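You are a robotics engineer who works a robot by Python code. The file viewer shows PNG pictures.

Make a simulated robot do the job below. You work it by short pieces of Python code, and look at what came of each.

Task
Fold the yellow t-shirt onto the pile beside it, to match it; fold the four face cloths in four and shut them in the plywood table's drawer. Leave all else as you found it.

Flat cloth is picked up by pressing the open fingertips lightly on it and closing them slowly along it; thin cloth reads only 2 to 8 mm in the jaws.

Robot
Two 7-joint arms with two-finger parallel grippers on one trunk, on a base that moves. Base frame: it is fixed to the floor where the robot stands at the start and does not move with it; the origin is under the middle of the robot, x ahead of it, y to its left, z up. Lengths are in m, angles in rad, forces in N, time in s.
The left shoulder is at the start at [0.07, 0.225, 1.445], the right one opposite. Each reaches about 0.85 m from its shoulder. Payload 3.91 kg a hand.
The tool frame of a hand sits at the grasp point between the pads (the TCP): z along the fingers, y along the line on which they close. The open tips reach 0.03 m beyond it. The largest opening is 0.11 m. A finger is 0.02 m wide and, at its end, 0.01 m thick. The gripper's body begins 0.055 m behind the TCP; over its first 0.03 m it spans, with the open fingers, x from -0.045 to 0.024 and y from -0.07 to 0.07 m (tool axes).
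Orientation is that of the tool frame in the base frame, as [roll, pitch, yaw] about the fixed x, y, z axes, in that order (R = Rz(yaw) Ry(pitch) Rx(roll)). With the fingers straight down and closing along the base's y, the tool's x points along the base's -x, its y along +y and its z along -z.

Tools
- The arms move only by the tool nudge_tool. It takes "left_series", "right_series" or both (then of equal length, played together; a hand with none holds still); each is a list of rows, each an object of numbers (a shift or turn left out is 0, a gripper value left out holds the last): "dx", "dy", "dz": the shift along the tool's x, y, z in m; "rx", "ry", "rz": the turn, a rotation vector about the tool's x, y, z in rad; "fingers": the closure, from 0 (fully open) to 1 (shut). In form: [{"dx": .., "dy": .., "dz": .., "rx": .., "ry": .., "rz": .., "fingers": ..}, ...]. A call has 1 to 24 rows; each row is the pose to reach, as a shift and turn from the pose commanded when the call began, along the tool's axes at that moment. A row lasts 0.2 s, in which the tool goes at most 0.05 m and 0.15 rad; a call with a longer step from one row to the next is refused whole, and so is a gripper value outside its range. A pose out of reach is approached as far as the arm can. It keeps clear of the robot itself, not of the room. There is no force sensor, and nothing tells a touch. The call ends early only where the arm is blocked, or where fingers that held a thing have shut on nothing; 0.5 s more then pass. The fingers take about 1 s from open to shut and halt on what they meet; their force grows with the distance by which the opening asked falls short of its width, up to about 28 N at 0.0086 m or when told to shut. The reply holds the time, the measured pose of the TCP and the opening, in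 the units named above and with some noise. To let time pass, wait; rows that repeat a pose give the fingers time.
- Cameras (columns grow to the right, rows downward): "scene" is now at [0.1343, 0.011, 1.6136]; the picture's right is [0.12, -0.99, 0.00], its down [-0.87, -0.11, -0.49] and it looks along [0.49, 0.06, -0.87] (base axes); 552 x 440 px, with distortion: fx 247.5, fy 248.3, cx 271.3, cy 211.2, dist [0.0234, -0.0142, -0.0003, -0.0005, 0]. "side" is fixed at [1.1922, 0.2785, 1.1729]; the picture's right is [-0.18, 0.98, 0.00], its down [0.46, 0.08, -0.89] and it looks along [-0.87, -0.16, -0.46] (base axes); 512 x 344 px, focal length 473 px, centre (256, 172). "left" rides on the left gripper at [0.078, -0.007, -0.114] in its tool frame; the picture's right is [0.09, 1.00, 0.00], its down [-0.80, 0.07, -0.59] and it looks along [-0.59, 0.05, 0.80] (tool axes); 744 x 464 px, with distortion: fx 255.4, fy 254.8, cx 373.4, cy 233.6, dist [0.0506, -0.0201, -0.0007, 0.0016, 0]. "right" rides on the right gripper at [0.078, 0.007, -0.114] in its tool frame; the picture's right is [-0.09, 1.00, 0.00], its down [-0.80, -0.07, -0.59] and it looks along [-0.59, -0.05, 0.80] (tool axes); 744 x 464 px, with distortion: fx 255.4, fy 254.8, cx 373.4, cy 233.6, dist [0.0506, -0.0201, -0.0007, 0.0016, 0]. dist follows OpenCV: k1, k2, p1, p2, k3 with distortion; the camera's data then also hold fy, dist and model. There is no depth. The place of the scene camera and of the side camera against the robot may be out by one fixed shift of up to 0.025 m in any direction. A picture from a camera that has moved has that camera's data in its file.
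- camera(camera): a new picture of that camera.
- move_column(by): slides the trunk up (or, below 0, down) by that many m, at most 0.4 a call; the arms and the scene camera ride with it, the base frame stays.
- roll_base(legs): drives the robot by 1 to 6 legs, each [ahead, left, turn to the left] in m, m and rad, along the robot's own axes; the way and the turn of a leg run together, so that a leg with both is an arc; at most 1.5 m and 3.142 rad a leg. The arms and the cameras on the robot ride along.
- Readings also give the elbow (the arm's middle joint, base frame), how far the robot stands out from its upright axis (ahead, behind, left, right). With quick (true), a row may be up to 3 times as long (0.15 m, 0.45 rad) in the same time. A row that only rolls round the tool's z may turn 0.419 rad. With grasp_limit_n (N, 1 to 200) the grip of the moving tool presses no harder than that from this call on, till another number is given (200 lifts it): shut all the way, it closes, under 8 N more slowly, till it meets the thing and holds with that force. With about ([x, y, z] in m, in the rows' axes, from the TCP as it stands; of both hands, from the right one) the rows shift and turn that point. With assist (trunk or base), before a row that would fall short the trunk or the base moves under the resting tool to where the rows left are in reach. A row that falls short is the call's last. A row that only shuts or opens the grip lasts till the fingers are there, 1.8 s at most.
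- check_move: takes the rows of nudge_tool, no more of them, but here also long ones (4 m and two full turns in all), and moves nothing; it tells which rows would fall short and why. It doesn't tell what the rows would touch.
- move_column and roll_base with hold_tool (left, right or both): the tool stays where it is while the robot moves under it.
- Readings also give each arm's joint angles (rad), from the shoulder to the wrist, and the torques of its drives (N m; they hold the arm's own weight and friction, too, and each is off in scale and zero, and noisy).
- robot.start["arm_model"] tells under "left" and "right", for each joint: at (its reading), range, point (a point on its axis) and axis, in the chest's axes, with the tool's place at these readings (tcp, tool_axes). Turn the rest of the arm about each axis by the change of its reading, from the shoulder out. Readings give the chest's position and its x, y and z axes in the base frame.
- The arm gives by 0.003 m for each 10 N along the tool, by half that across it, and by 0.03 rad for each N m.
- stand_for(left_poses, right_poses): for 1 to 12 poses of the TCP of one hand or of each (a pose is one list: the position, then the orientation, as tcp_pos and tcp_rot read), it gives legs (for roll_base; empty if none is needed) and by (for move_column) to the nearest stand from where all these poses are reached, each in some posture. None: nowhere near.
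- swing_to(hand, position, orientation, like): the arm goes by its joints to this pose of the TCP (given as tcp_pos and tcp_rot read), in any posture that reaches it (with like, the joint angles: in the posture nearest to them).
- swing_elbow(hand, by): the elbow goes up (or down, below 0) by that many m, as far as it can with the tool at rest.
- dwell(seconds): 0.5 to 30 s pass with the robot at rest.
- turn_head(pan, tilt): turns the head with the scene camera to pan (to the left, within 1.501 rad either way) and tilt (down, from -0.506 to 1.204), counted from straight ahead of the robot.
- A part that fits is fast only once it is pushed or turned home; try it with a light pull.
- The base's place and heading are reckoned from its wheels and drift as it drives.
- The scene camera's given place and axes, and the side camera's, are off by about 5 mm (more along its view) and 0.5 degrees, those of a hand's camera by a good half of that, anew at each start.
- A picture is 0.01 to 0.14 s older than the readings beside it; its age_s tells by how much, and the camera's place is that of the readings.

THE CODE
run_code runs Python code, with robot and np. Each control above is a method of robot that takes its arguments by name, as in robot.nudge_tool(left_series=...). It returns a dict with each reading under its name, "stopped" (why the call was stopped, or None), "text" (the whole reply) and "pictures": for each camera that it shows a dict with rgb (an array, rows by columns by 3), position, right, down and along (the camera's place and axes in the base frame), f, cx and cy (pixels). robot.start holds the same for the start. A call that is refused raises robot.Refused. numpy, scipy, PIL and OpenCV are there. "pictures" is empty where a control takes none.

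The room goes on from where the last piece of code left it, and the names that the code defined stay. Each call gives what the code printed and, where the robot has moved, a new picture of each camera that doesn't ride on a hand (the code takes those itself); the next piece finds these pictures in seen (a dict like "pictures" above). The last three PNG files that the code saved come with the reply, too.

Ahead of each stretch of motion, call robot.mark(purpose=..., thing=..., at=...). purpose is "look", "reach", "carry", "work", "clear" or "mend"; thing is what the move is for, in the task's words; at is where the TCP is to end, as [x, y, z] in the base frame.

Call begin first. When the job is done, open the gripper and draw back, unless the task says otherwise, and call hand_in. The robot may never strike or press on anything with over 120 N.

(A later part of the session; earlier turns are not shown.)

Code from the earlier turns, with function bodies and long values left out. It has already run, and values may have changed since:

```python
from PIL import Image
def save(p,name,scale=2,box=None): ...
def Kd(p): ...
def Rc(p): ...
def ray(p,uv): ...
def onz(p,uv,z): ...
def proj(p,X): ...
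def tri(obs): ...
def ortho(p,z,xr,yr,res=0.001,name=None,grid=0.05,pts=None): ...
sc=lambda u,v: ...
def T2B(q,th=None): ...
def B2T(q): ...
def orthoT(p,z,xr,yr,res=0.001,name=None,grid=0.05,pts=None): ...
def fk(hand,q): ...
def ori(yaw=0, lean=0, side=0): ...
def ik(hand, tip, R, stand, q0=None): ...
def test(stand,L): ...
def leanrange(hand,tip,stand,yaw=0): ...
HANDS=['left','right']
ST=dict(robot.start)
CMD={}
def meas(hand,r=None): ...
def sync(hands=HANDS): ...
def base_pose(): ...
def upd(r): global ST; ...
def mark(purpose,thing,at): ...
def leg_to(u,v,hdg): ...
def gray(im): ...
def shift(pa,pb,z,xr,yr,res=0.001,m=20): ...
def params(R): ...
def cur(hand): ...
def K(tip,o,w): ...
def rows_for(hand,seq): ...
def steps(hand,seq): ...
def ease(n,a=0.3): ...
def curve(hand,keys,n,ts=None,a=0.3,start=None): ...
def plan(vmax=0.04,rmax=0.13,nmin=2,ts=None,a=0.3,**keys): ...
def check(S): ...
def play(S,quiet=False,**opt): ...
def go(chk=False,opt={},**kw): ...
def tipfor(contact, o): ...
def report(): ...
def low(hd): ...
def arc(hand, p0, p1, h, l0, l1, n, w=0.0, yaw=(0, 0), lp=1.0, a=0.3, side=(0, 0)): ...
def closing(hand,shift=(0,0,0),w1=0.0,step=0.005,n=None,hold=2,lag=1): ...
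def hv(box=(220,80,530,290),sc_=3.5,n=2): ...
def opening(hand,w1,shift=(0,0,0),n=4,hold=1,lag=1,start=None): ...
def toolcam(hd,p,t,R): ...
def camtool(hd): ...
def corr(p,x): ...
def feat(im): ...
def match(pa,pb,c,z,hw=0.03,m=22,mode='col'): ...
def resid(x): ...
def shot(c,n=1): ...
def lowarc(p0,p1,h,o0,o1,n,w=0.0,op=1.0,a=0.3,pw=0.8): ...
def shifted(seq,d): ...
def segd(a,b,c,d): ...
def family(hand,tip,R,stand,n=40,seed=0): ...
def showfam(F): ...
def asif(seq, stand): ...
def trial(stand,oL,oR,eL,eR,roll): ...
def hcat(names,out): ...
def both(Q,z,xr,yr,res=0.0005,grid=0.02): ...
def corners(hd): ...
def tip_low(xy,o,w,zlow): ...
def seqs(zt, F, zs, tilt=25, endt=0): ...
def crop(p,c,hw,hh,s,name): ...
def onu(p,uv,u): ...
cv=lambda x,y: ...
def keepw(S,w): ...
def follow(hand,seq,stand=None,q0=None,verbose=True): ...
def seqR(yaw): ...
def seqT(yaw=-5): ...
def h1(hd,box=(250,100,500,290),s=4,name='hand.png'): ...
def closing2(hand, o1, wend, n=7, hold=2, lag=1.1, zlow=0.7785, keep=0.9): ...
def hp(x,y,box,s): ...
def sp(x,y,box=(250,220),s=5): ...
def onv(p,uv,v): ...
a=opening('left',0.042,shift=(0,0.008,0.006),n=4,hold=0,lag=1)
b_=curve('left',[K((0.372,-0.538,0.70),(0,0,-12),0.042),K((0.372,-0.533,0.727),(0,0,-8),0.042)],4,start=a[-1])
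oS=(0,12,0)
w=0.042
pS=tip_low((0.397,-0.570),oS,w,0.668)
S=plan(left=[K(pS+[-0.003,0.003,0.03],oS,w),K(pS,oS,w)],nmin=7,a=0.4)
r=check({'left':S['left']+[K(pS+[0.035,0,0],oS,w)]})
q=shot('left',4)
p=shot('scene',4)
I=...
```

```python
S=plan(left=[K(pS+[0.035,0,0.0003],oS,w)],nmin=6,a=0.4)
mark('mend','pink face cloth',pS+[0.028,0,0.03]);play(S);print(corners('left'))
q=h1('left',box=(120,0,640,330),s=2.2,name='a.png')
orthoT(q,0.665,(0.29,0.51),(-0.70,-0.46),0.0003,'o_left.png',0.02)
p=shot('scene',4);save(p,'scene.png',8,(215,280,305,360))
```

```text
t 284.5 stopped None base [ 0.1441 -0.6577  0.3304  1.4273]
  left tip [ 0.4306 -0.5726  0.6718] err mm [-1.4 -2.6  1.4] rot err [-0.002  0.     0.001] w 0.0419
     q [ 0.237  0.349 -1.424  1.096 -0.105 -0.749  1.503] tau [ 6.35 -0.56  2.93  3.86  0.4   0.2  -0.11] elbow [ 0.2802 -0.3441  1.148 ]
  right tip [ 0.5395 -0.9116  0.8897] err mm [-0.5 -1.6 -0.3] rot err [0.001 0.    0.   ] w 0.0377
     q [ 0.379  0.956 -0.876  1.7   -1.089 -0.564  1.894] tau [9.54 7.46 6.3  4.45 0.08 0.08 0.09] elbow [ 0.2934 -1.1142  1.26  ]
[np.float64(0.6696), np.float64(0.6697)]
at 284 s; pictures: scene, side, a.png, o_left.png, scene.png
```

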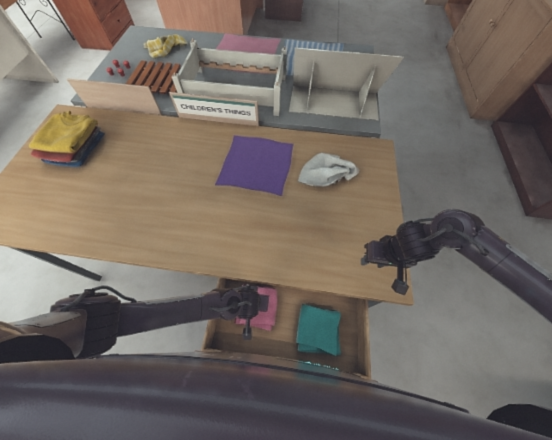

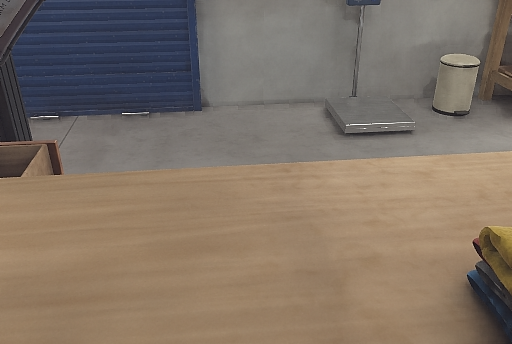

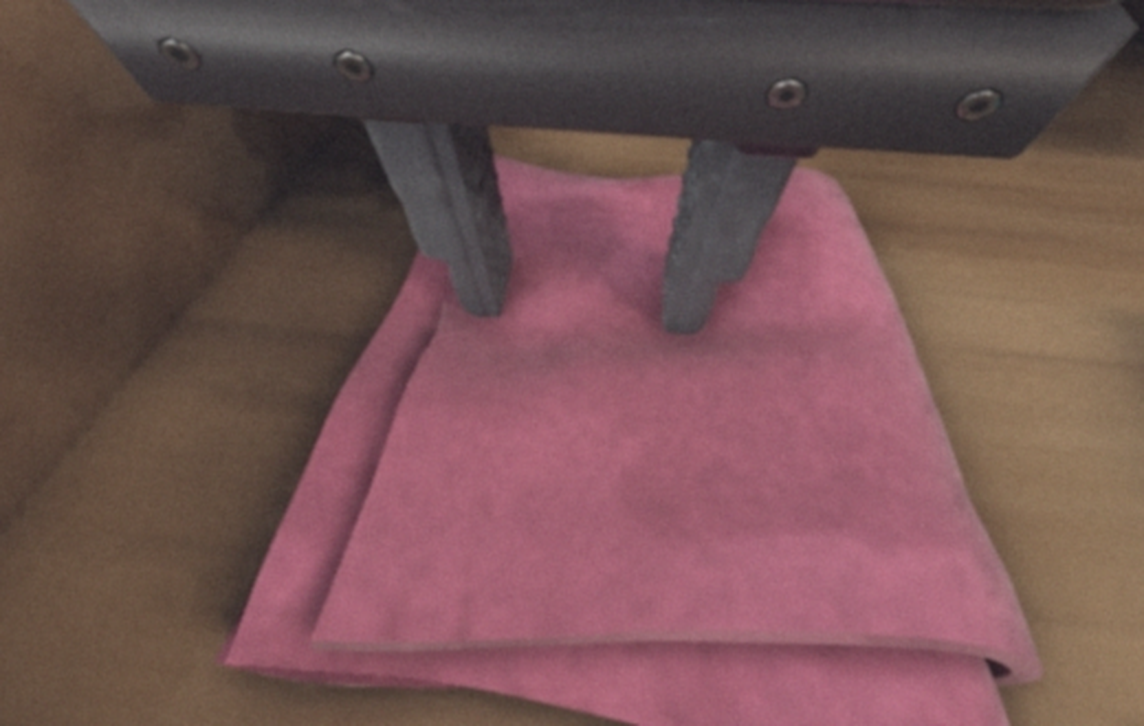

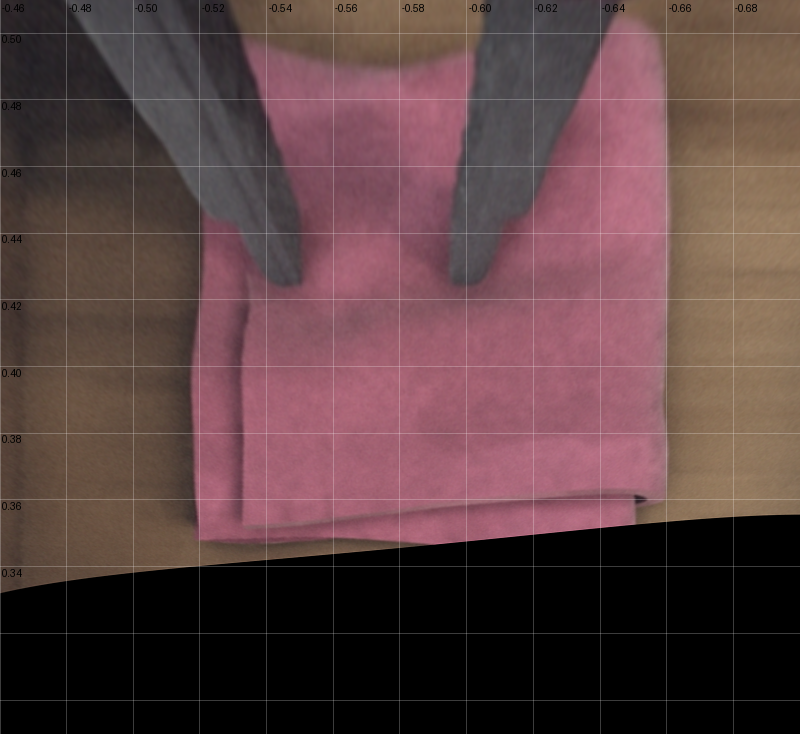

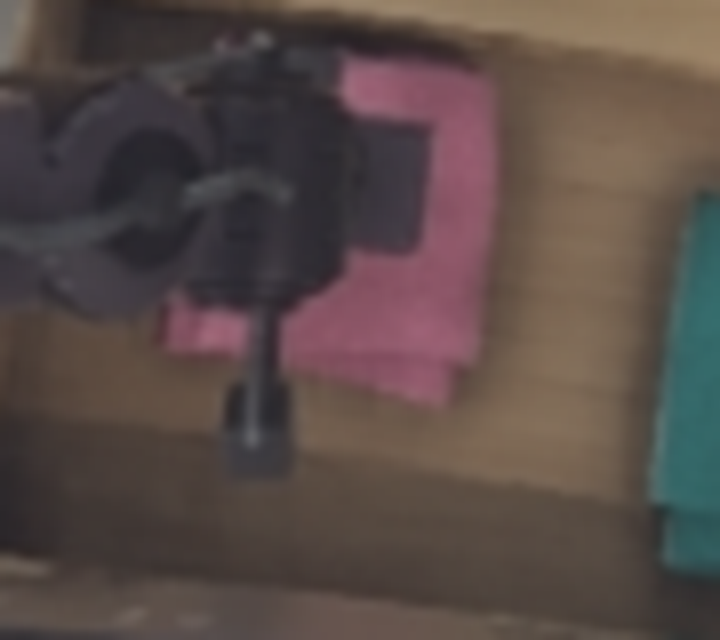

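```python
for v in (-0.62,-0.60,-0.58,-0.56):
    r=robot.check_move(left_series=rows_for('left',[K((0.40,-0.55,0.85),(0,5,0),0.04),K((0.5,-0.35,0.9),(0,5,0),0.04),K((0.5,-0.35,0.9),(0,5,0),0.04),K((0.5,-0.35,0.9),(0,5,0),0.04)])[0],
        right_series=rows_for('right',[K((0.55,-0.85,0.88),(0,0,0),0.04),K((0.56,-0.75,0.86),(0,0,-4),0.04),K((0.573,v,0.81),(0,0,-8),0.04),K((0.573,v,0.781),(0,0,-8),0.04)])[0])
    print(v,r['text'])
b=base_pose()
for z in (1.287,1.33,1.37,1.427):
    print('trunk',z)
    for hd,tip,yaw in [('left',(0.84,-0.495,0.784),0),('right',(0.885,-0.70,0.784),0),('right',(0.93,-0.80,0.80),0),('right',(0.91,-0.87,0.79),0)]:
        ok=[l for l in range(0,70,4) if ik(hd,tip,ori(yaw,l,0),[b[0],b[1],b[2],z],np.array(ST[hd+'_joint angles']))[0]<0.0005]
        print('  ',hd,tip,ok[:1],ok[-1:])
p=shot('scene',6);save(p,'scene.png',12,(290,140,370,200))
orthoT(p,0.79,(0.78,1.12),(-0.98,-0.62),0.0004,'o_scene.png',0.02)
```

```text
-0.62 every row is in reach
-0.6 right hand would fall short: row 4 (row 4: the arm would meet the robot's body; short by 0.029 m and 0.0 rad; the last pose is in reach with the trunk moved by -0.05 m; with assist the robot looks for a place from which the rows are in reach)
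-0.58 right hand would fall short: row 3, 4 (row 3: the arm would meet the robot's body; short by 0.016 m and 0.0 rad; the last pose is in reach with the trunk moved by -0.1 m; with assist the robot looks for a place from which the rows are in reach)
-0.56 right hand would fall short: row 3, 4 (row 3: the arm would meet the robot's body; short by 0.033 m and 0.017 rad; the last pose is in reach with the trunk moved by -0.15 m; with assist the robot looks for a place from which the rows are in reach)
trunk 1.287
   left (0.84, -0.495, 0.784) [12] [68]
   right (0.885, -0.7, 0.784) [36] [68]
   right (0.93, -0.8, 0.8) [44] [68]
   right (0.91, -0.87, 0.79) [32] [68]
trunk 1.33
   left (0.84, -0.495, 0.784) [20] [68]
   right (0.885, -0.7, 0.784) [] []
   right (0.93, -0.8, 0.8) [] []
   right (0.91, -0.87, 0.79) [52] [52]
trunk 1.37
   left (0.84, -0.495, 0.784) [28] [64]
   right (0.885, -0.7, 0.784) [] []
   right (0.93, -0.8, 0.8) [] []
   right (0.91, -0.87, 0.79) [] []
trunk 1.427
   left (0.84, -0.495, 0.784) [] []
   right (0.885, -0.7, 0.784) [] []
   right (0.93, -0.8, 0.8) [] []
   right (0.91, -0.87, 0.79) [] []
at 284 s; pictures: scene, side, scene.png, o_scene.png
```

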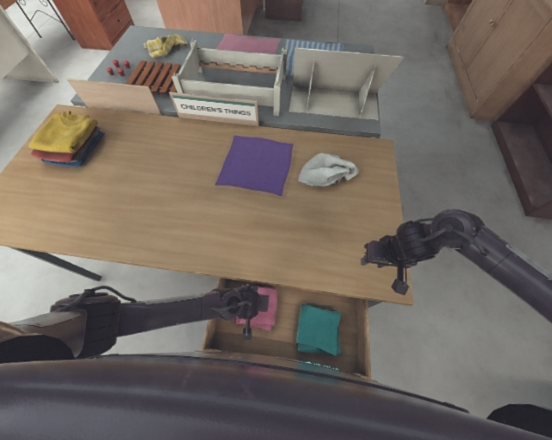

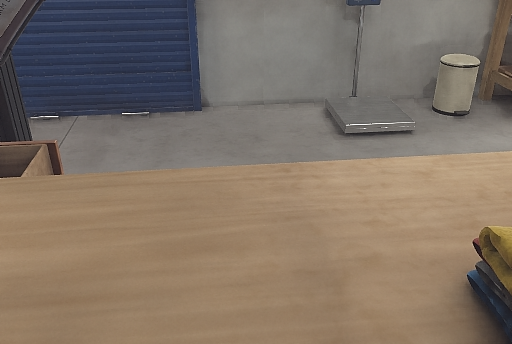

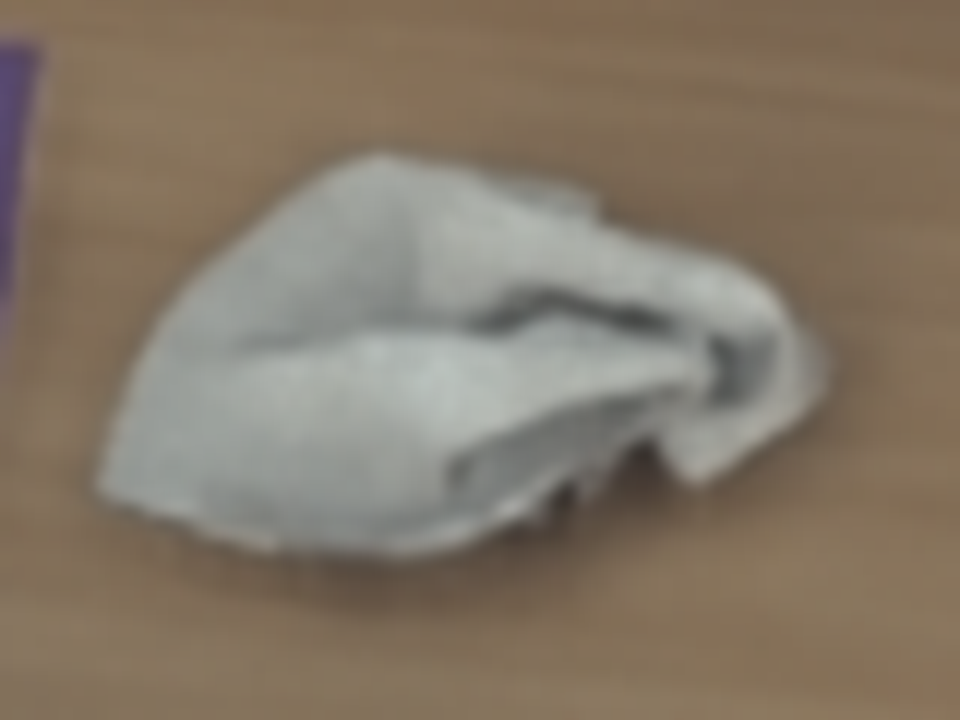

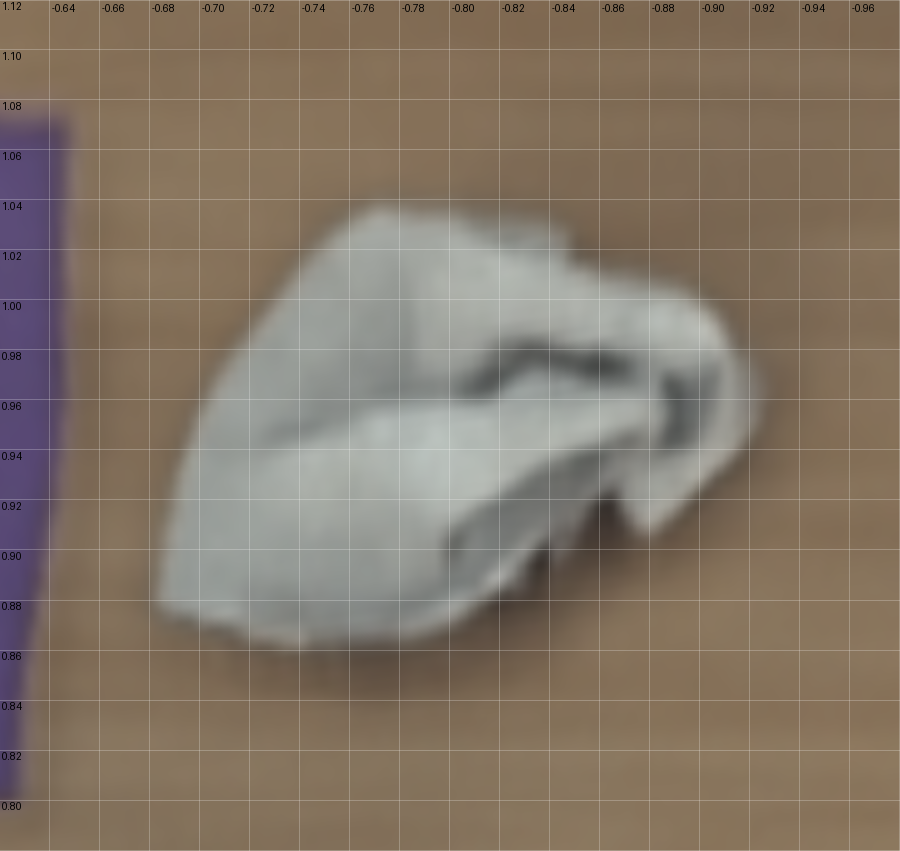

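```python
c=cur('left')
S=plan(left=[K((0.415,-0.57,0.74),(0,12,0),0.042),K((0.44,-0.555,0.86),(0,14,0),0.06),K((0.60,-0.515,0.955),(-2,20,0),0.09),K((0.76,-0.497,0.975),(-3,24,0),0.10)],
       right=[K((0.56,-0.905,0.915),(15,5,4),0.037),K((0.59,-0.895,0.95),(40,3,3),0.033),K((0.63,-0.88,0.985),(68,1,1),0.03),K((0.66,-0.87,0.995),(87,0,0),0.029)],ts=[0,0.18,0.42,0.72,1],vmax=0.042)
print(len(S['left']));r=check(S)
if 'every row' in r['text']:
    mark('reach','purple face cloth',(0.83,-0.495,0.812));play(S,quiet=True)
    print(ST['stopped'],meas('left')[0],meas('right')[0])
    if not ST['stopped']:
        r=robot.move_column(by=-0.142);upd(r);sync();report()
        q=shot('left',2);orthoT(q,0.784,(0.72,1.0),(-0.70,-0.30),0.0005,'o_left.png',0.02)
        p=shot('scene',3);save(p,'scene.png',5,(170,250,380,380))
```

```text
23
check: every row is in reach
None [ 0.7603 -0.4984  0.9754] [ 0.66   -0.8713  0.9948]
t 291.9 stopped None base [ 0.1442 -0.6578  0.3304  1.2845]
  left tip [ 0.7603 -0.4989  0.8338] err mm [0. 0. 0.] rot err [0. 0. 0.] w 0.0979
     q [ 0.552  0.368 -0.541  1.339 -0.922 -1.061  1.346] tau [15.12  1.19  5.14  6.14  0.56  0.33 -0.13] elbow [ 0.3731 -0.3298  1.052 ]
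  right tip [ 0.6599 -0.8713  0.8536] err mm [0. 0. 0.] rot err [0. 0. 0.] w 0.0296
     q [ 1.319  0.691 -1.632  1.412 -1.319 -0.155  0.763] tau [16.94  1.07  7.26  0.97 -0.04 -0.06  0.08] elbow [ 0.4488 -1.0536  1.223 ]
at 292 s; pictures: scene, side, o_left.png, scene.png
```

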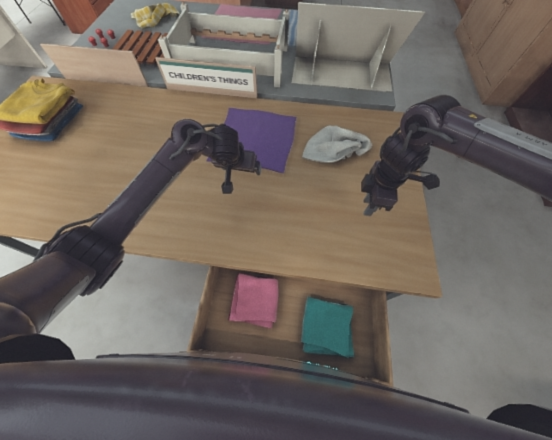

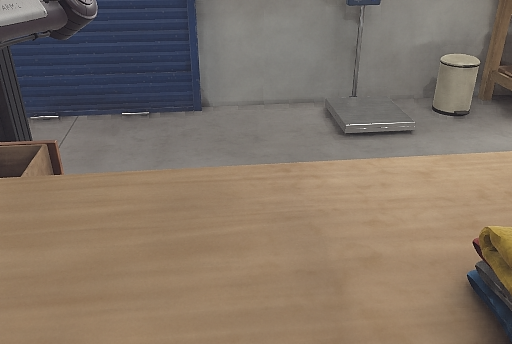

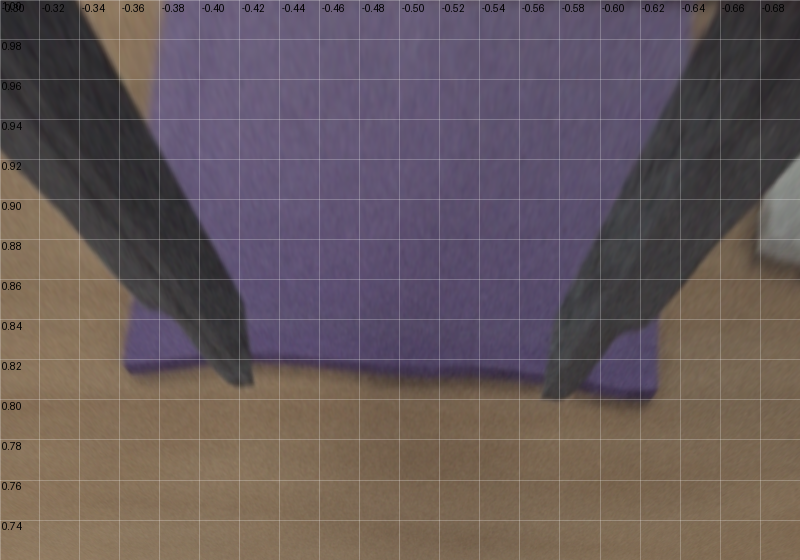

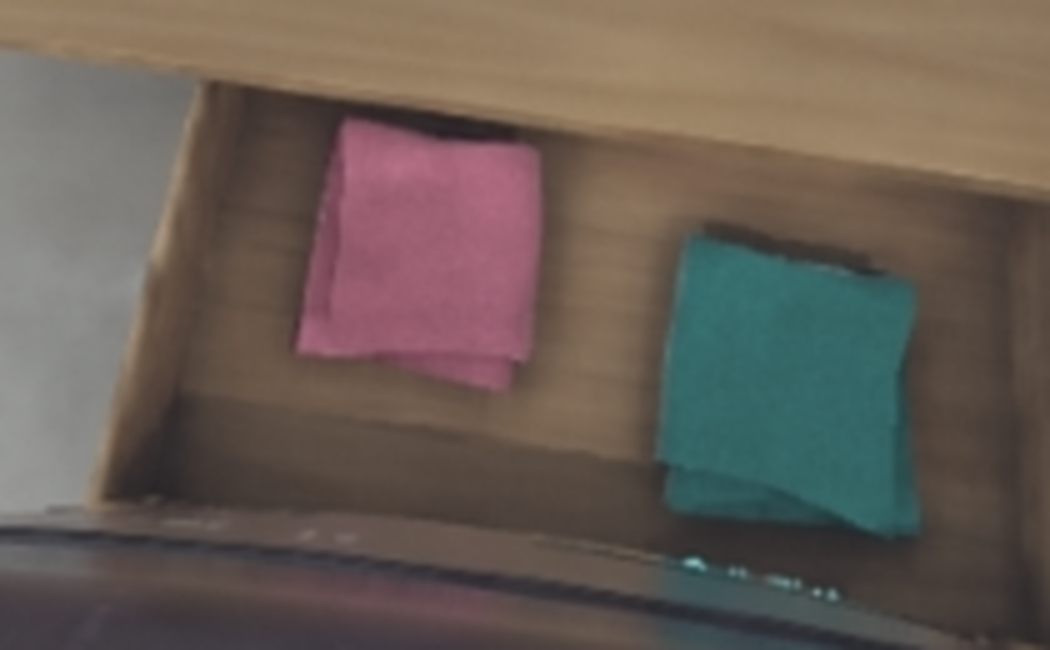

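```python
w=0.098
o0=(-3,22,0);p0=tip_low((0.851,-0.496),o0,w,0.7816)
def dragkeys(vend):
    out=[]
    for (u,v,yaw) in [(0.75,-0.505,-2),(0.645,-0.53,-1),(0.565,vend+0.008,0),(0.532,vend,0)]:
        o=(yaw,22,0);out.append(K(tip_low((u,v),o,w,0.7816),o,w))
    return out
for vend in (-0.60,-0.615):
    Ls=[K(p0,o0,w)]+dragkeys(vend)+[K((0.56,vend+0.02,0.83),(-20,12,0),0.06),K((0.66,vend+0.07,0.84),(-55,5,0),0.03),K((0.75,vend+0.107,0.82),(-90,0,-5),0.029),K((0.762,vend+0.107,0.781),(-90,0,-5),0.029)]
    Rs=[cur('right')]*6+[K((0.70,-0.80,0.84),(88,0,3),0.029),K((0.745,vend-0.107,0.82),(88,0,5),0.029),K((0.752,vend-0.107,0.781),(88,0,5),0.029)]
    check({'left':Ls,'right':Rs})
```

```text
check: right hand would fall short: row 9 (row 9: joint 3 at its end (1 is at the shoulder); short by 0.033 m and 0.0 rad; another posture of the arm reaches the last pose; with assist the robot looks for a place from which the rows are in reach)
check: right hand would fall short: row 9 (row 9: joint 3 at its end (1 is at the shoulder); short by 0.025 m and 0.0 rad; another posture of the arm reaches the last pose; with assist the robot looks for a place from which the rows are in reach)
at 292 s; pictures: scene, side
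```

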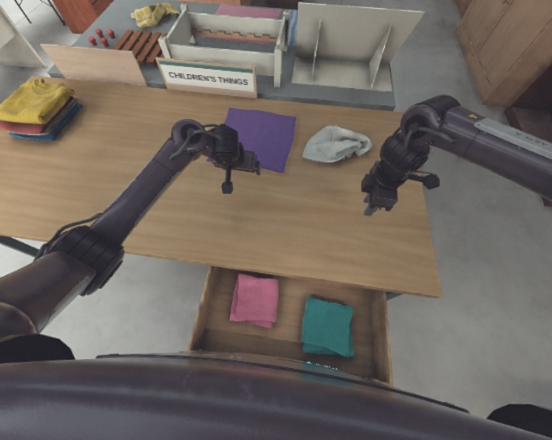

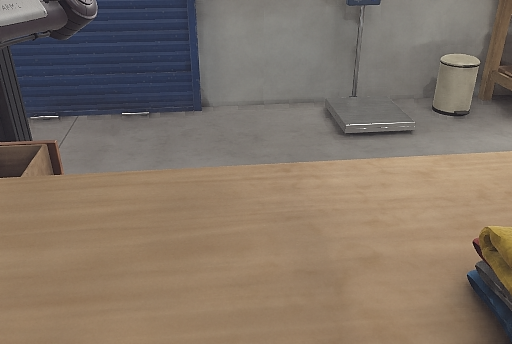

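```python
S=plan(left=[K(p0+[-0.012,0,0.022],o0,w),K(p0,o0,w)],ts=[0,0.62,1],nmin=7,a=0.4)
r=check(S)
if 'every row' in r['text']:
    mark('reach','purple face cloth',p0+[-0.011,0,0.028]);play(S);print(corners('left'))
    q=h1('left',box=(120,40,640,330),s=2.2,name='a.png')
```

```text
check: every row is in reach
t 293.8 stopped None base [ 0.1441 -0.6577  0.3304  1.2846]
  left tip [ 0.8522 -0.4959  0.7868] err mm [1.2 0.1 1.4] rot err [ 0.    -0.    -0.005] w 0.0979
     q [ 0.881  0.152 -0.661  0.597 -0.635 -0.799  0.991] tau [17.8  -1.07  2.84  4.86  0.41  0.41 -0.13] elbow [ 0.45   -0.3941  1.107 ]
  right tip [ 0.6597 -0.8713  0.853 ] err mm [-0.2  0.  -0.6] rot err [ 0.002 -0.    -0.   ] w 0.0296
     q [ 1.319  0.691 -1.632  1.41  -1.318 -0.155  0.763] tau [16.7   0.5   7.52  0.85 -0.08  0.04  0.04] elbow [ 0.4488 -1.0536  1.223 ]
[np.float64(0.7831), np.float64(0.783)]
at 294 s; pictures: scene, side, a.png
```

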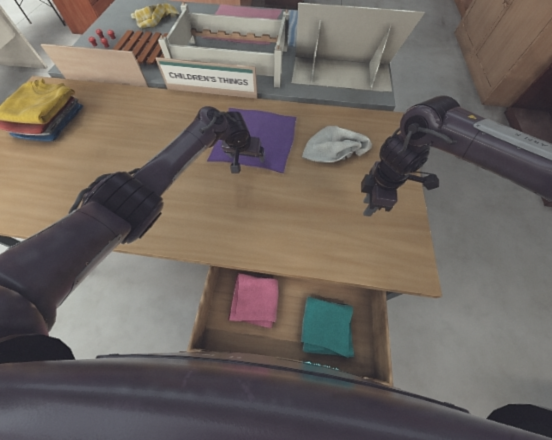

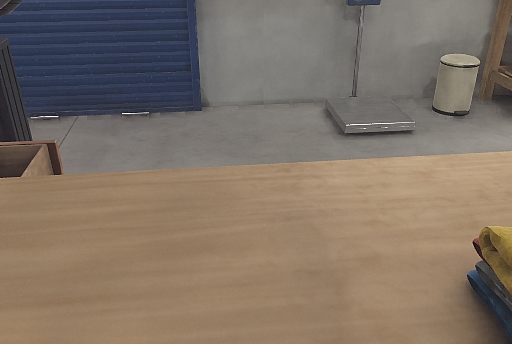

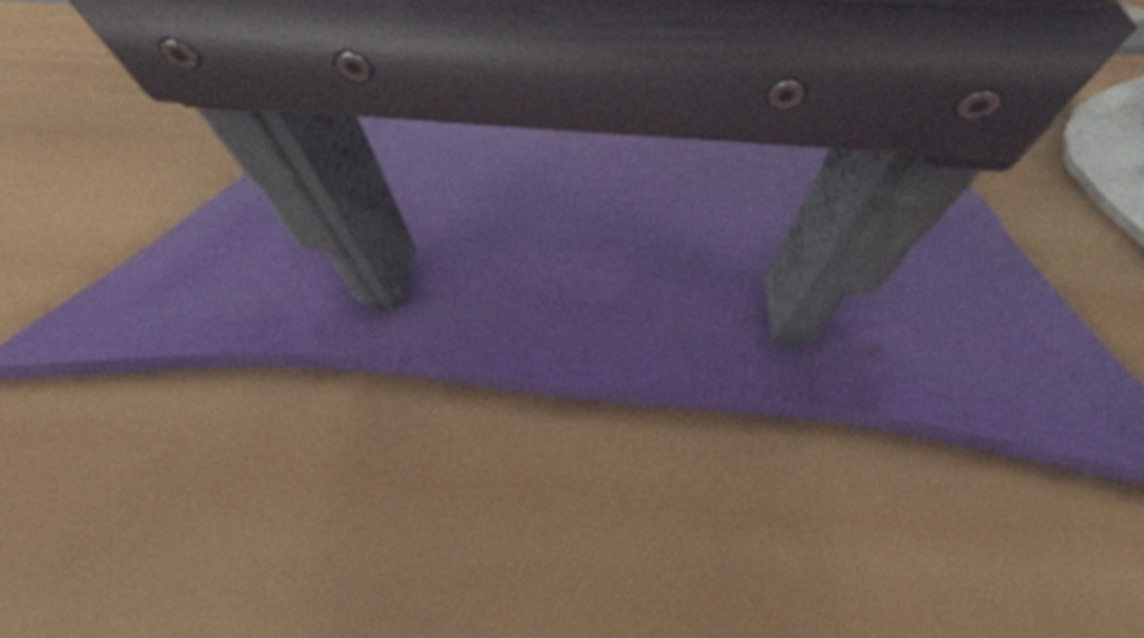

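```python
S=plan(left=dragkeys(-0.615),vmax=0.026)
print(len(S['left']));r=check(S)
if 'every row' in r['text']:
    mark('carry','purple face cloth',(0.521,-0.615,0.813));play(S);print(corners('left'))
    q=h1('left',box=(60,0,690,330),s=1.8,name='a.png')
    p=shot('scene',3);orthoT(p,0.785,(0.42,1.12),(-1.05,-0.3),0.0007,'o_scene.png',0.05)
```

```text
18
check: every row is in reach
t 297.7 stopped None base [ 0.1442 -0.6578  0.3304  1.2849]
  left tip [ 0.5328 -0.6144  0.7869] err mm [0.8 0.6 1.6] rot err [ 0.    -0.002  0.001] w 0.0979
     q [ 0.223  0.48  -0.99   1.876 -0.545 -1.349  1.588] tau [ 5.33 -0.94  3.39  5.6   0.03  0.23 -0.09] elbow [ 0.2814 -0.3048  1.021 ]
  right tip [ 0.6598 -0.8714  0.8527] err mm [-0.1 -0.1 -0.9] rot err [0.002 0.002 0.   ] w 0.0296
     q [ 1.318  0.688 -1.634  1.403 -1.318 -0.154  0.759] tau [17.36  0.56  7.7   0.96 -0.14  0.05  0.04] elbow [ 0.4491 -1.0526  1.223 ]
[np.float64(0.7832), np.float64(0.7831)]
at 298 s; pictures: scene, side, a.png, o_scene.png
```

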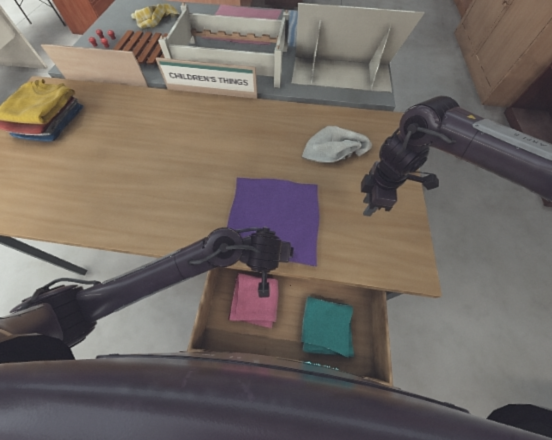

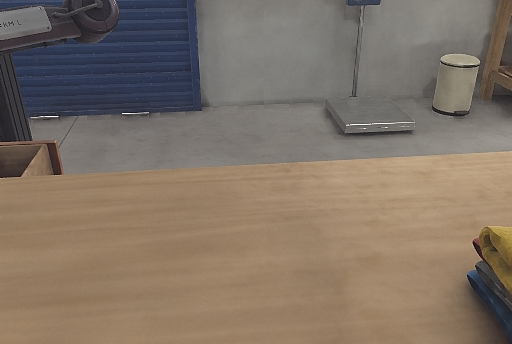

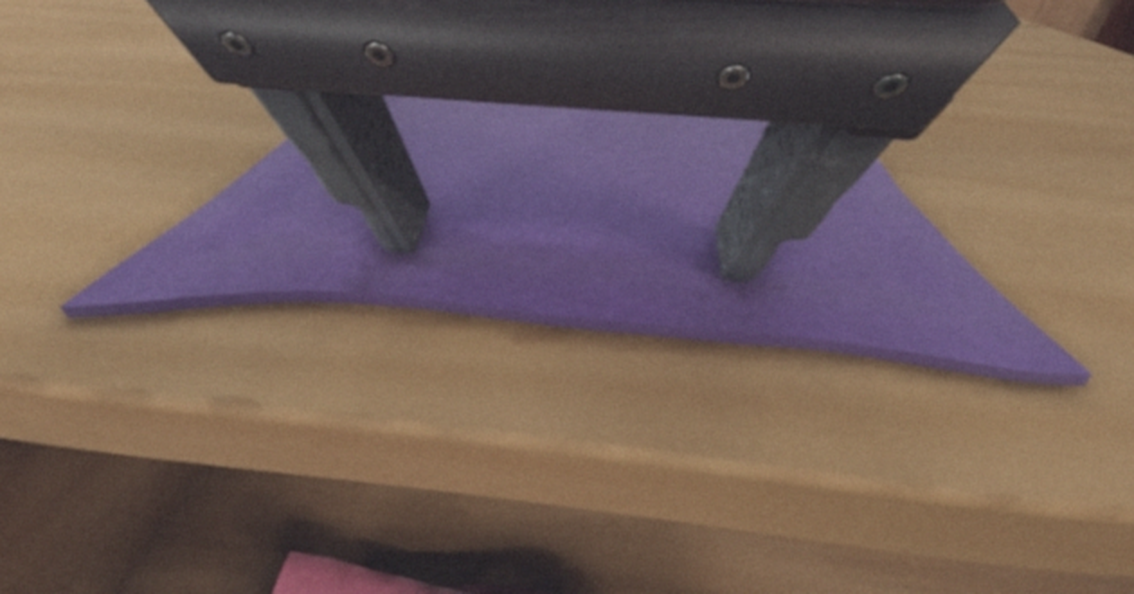

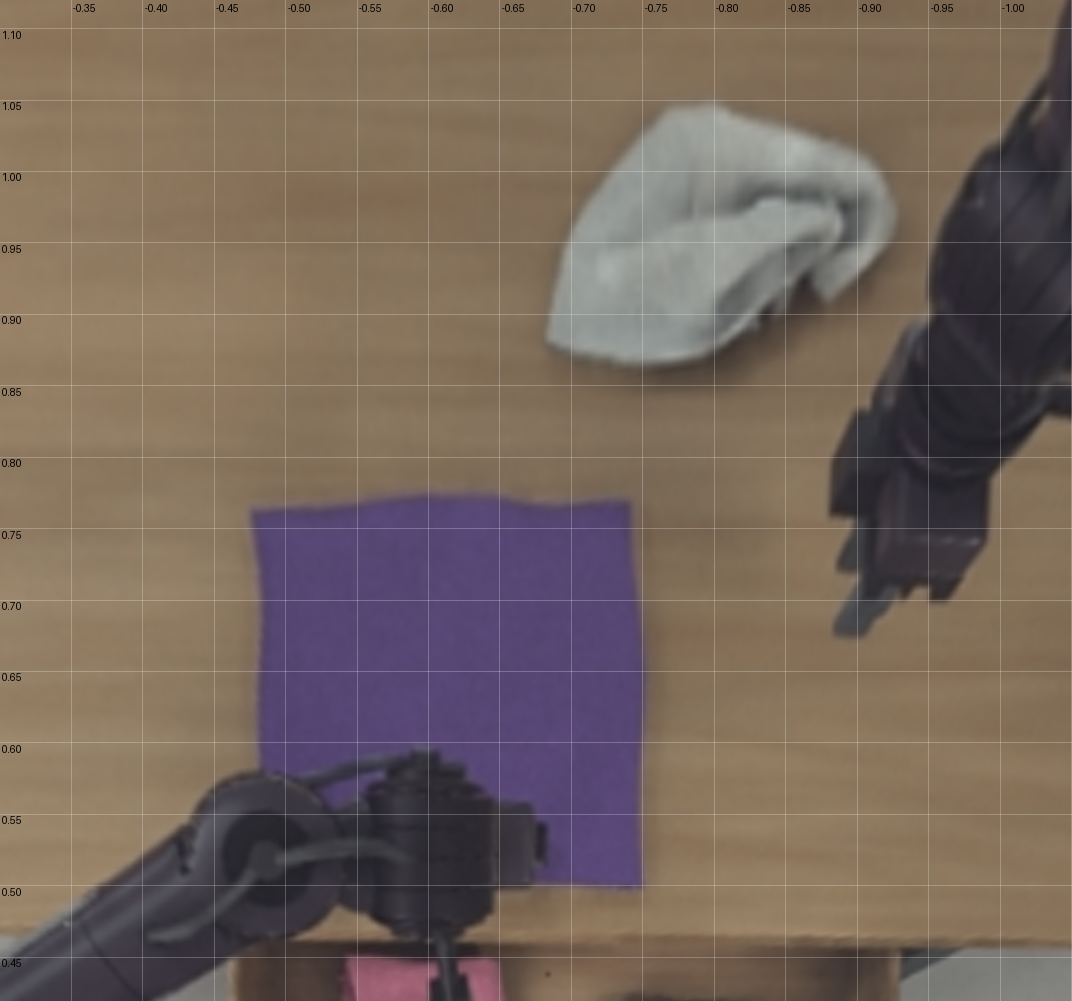

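```python
oL=(-88,0,-5);oR=(91,0,5);w=0.028
def farS():
    return plan(left=[K((0.545,-0.605,0.825),(-12,17,0),0.085),K((0.65,-0.55,0.845),(-52,7,-2),0.045),K((0.748,-0.505,0.812),oL,w)],
       right=[K((0.675,-0.85,0.852),(88,0,1),w),K((0.715,-0.78,0.845),(90,0,3),w),K((0.752,-0.714,0.812),oR,w)],ts=[0,0.2,0.58,1],rmax=0.14)
S=farS();print(len(S['left']))
r=check({'left':S['left']+[K((0.753,-0.505,0.780),oL,w)],'right':S['right']+[K((0.757,-0.714,0.780),oR,w)]})
```

```text
20
check: every row is in reach
at 298 s; pictures: scene, side
```

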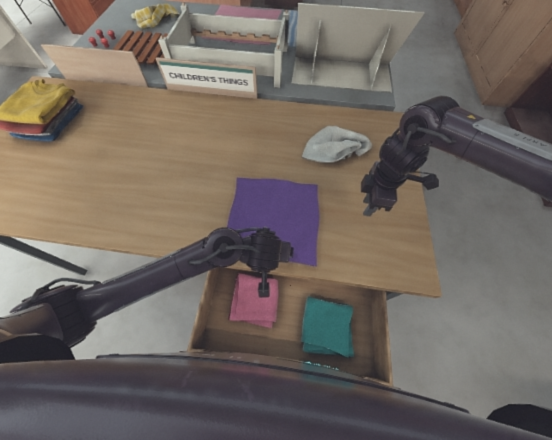

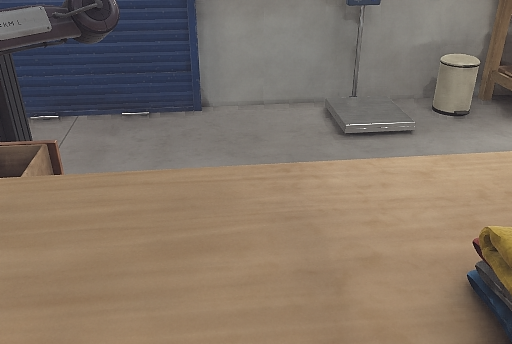

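```python
mark('reach','purple face cloth',(0.752,-0.505,0.81));play(S)
Q={c:shot(c,2) for c in HANDS};both(Q,0.784,(0.46,0.84),(-0.80,-0.42),res=0.0005)
seqL=[K((0.753,-0.505,0.780),oL,w)]+lowarc((0.742,-0.505,0.781),(0.525,-0.511,0.797),0.075,oL,(-90,0,38),16)
seqR=[K((0.757,-0.714,0.780),oR,w)]+lowarc((0.746,-0.714,0.781),(0.525,-0.72,0.797),0.075,oR,(90,0,-38),16)
r=check({'left':seqL,'right':seqR})
```

```text
t 306.8 stopped None base [ 0.1441 -0.6577  0.3304  1.2855]
  left tip [ 0.748  -0.5038  0.811 ] err mm [-0.   1.2 -1. ] rot err [0.004 0.    0.003] w 0.0309
     q [ 0.661 -0.072 -0.051  0.88  -0.332 -1.63  -1.119] tau [17.47 -2.31  0.19  7.45 -0.14  0.06 -0.09] elbow [ 0.4096 -0.45    1.062 ]
  right tip [ 0.7518 -0.714   0.8115] err mm [-0.2  0.  -0.5] rot err [-0.002 -0.009  0.002] w 0.0296
     q [ 0.958 -0.115 -0.274  0.41  -0.916 -1.351 -0.442] tau [20.24 -2.51  1.45  7.19 -0.11 -0.08  0.08] elbow [ 0.4664 -0.8378  1.13  ]
check: every row is in reach
at 307 s; pictures: scene, side, ab.png
```

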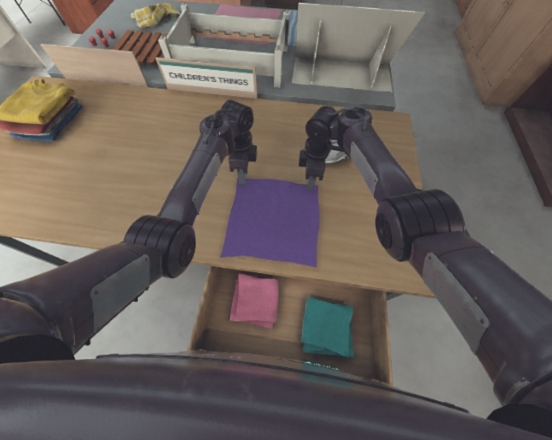

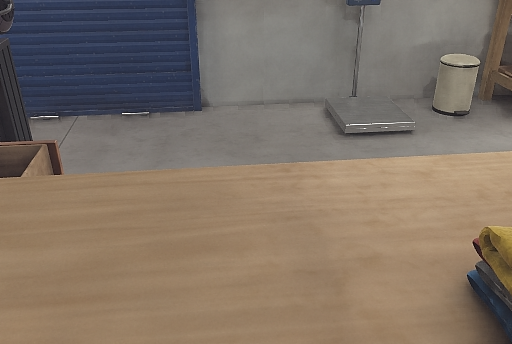

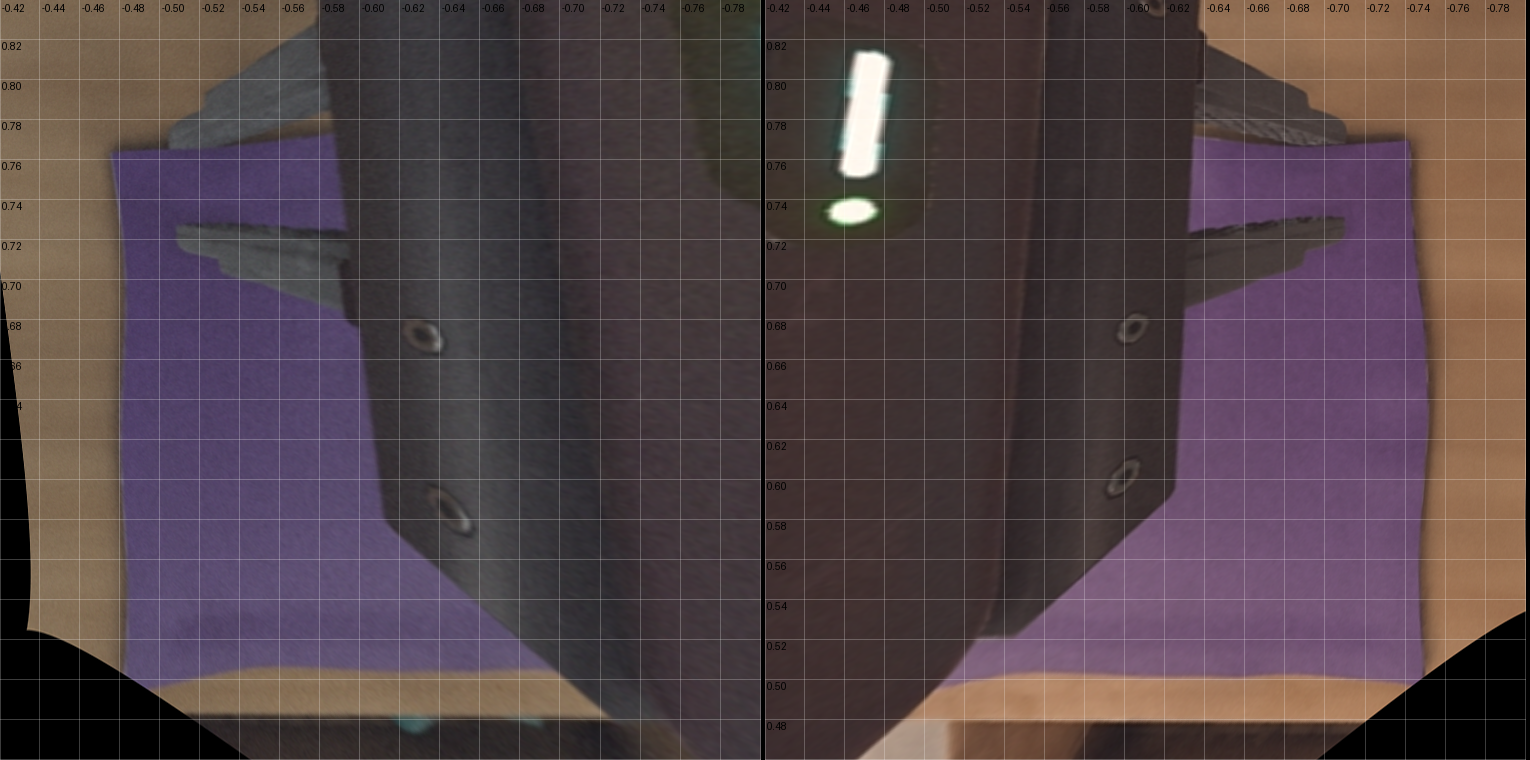

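```python
wL=CMD['left'][2];wR=CMD['right'][2];print(wL,wR)
pL=tip_low((0.752,-0.505),oL,wL,0.7782);pR=tip_low((0.7545,-0.715),oR,wR,0.7782)
S=plan(left=[K(pL+[-0.001,0,0.012],oL,wL),K(pL,oL,wL)],right=[K(pR+[-0.001,0,0.012],oR,wR),K(pR,oR,wR)],ts=[0,0.55,1],nmin=5,a=0.4)
r=check(S)
if 'every row' in r['text']:
    mark('reach','purple face cloth',pL+[0,0,0.03]);play(S)
    print([corners(hd) for hd in HANDS])
    Q=hv(box=(250,100,500,290),sc_=3.5)
```

```text
0.031059787692689297 0.030153834402337553
check: every row is in reach
t 308.2 stopped None base [ 0.1441 -0.6577  0.3304  1.2851]
  left tip [ 0.7526 -0.5037  0.7834] err mm [0.6 1.3 3.1] rot err [ 0.005 -0.005  0.003] w 0.0306
     q [ 0.712 -0.061 -0.086  0.723 -0.305 -1.515 -1.127] tau [14.18 -1.71  0.15  5.19 -0.15  0.23 -0.09] elbow [ 0.4209 -0.447   1.072 ]
  right tip [ 0.7554 -0.7143  0.7837] err mm [0.9 0.7 3.5] rot err [-0.002 -0.013  0.003] w 0.0294
     q [ 0.976 -0.143 -0.295  0.284 -0.661 -1.271 -0.677] tau [16.48 -2.09  0.36  4.88 -0.15  0.18  0.16] elbow [ 0.468  -0.8289  1.135 ]
[[np.float64(0.7815), np.float64(0.7846)], [np.float64(0.7848), np.float64(0.782)]]
at 308 s; pictures: scene, side, hands.png
```

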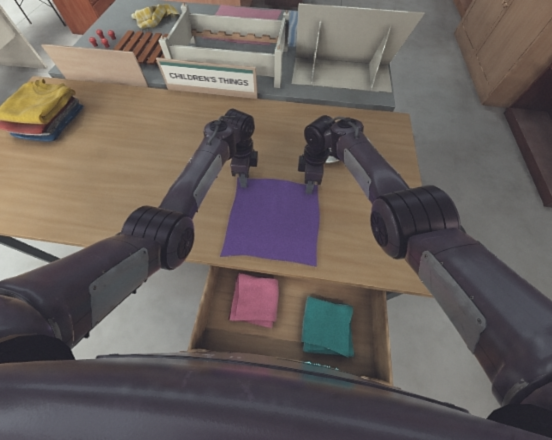

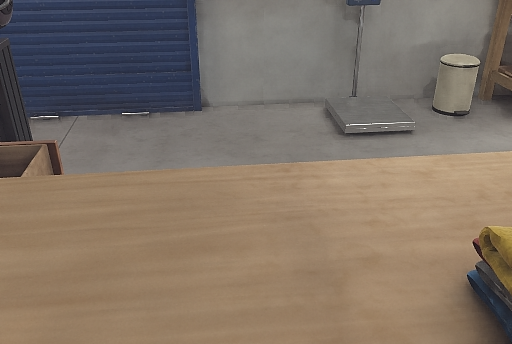

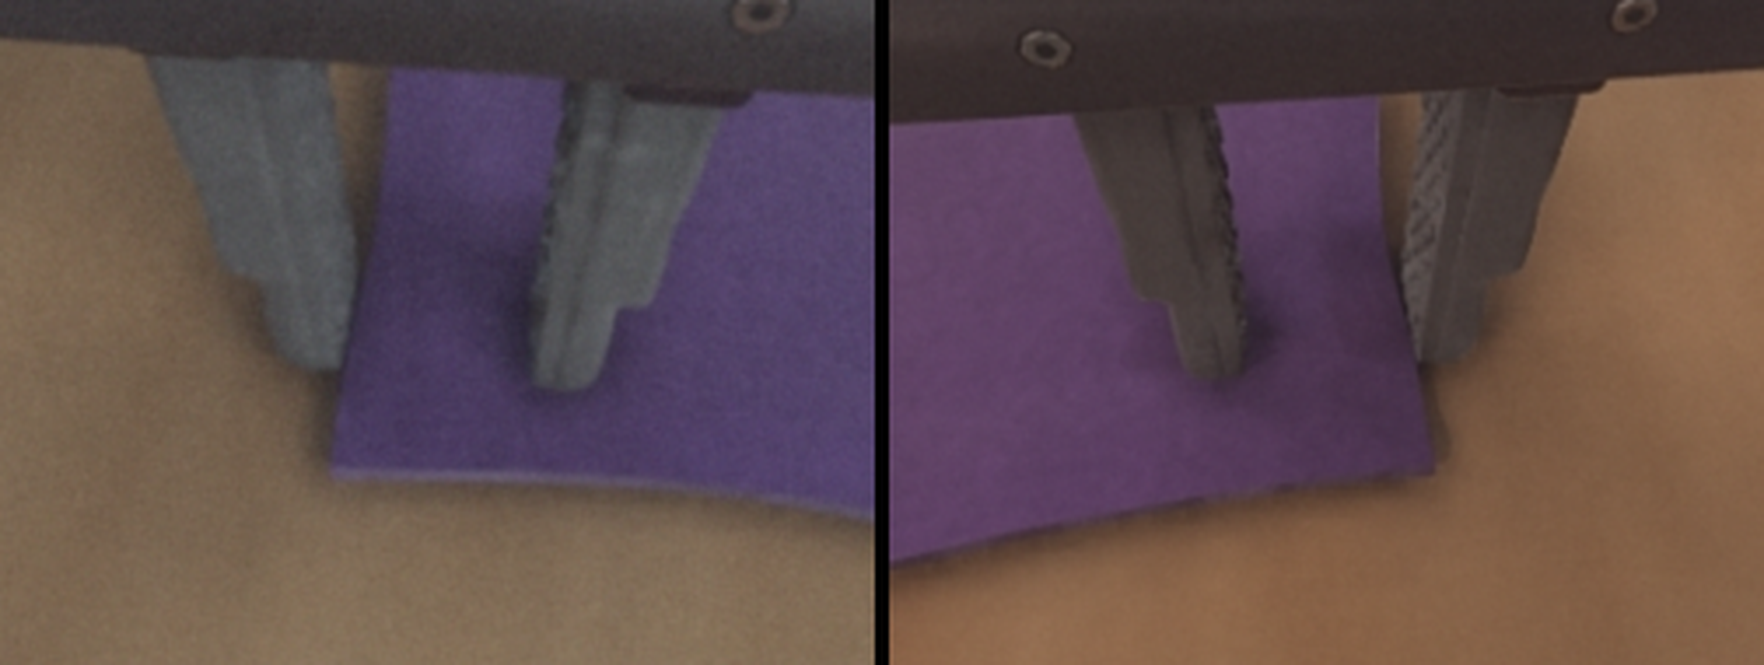

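```python
S=plan(left=[K(pL+[0.003,0,0],oL,wL)],right=[K(pR+[0.003,0,0],oR,wR)],nmin=2)
r=check(S)
if 'every row' in r['text']:
    mark('reach','purple face cloth',pL+[0.003,0,0.03]);play(S)
    print([corners(hd) for hd in HANDS])
    Q=hv(box=(290,110,450,230),sc_=5.5)
```

```text
check: every row is in reach
t 308.9 stopped None base [ 0.144  -0.6578  0.3304  1.2861]
  left tip [ 0.7553 -0.5035  0.7833] err mm [0.3 1.5 3.1] rot err [ 0.005 -0.003  0.003] w 0.0304
     q [ 0.731 -0.061 -0.089  0.689 -0.3   -1.501 -1.133] tau [15.13 -1.08  0.23  5.24  0.    0.75 -0.12] elbow [ 0.425  -0.4472  1.077 ]
  right tip [ 0.7576 -0.7146  0.7838] err mm [0.1 0.4 3.6] rot err [-0.002 -0.009  0.002] w 0.0293
     q [ 0.956 -0.152 -0.258  0.309 -0.564 -1.302 -0.777] tau [16.09 -2.05  0.51  5.89  0.12  0.42  0.13] elbow [ 0.4645 -0.8268  1.132 ]
[[np.float64(0.7813), np.float64(0.7845)], [np.float64(0.7849), np.float64(0.782)]]
at 309 s; pictures: scene, side, hands.png
```

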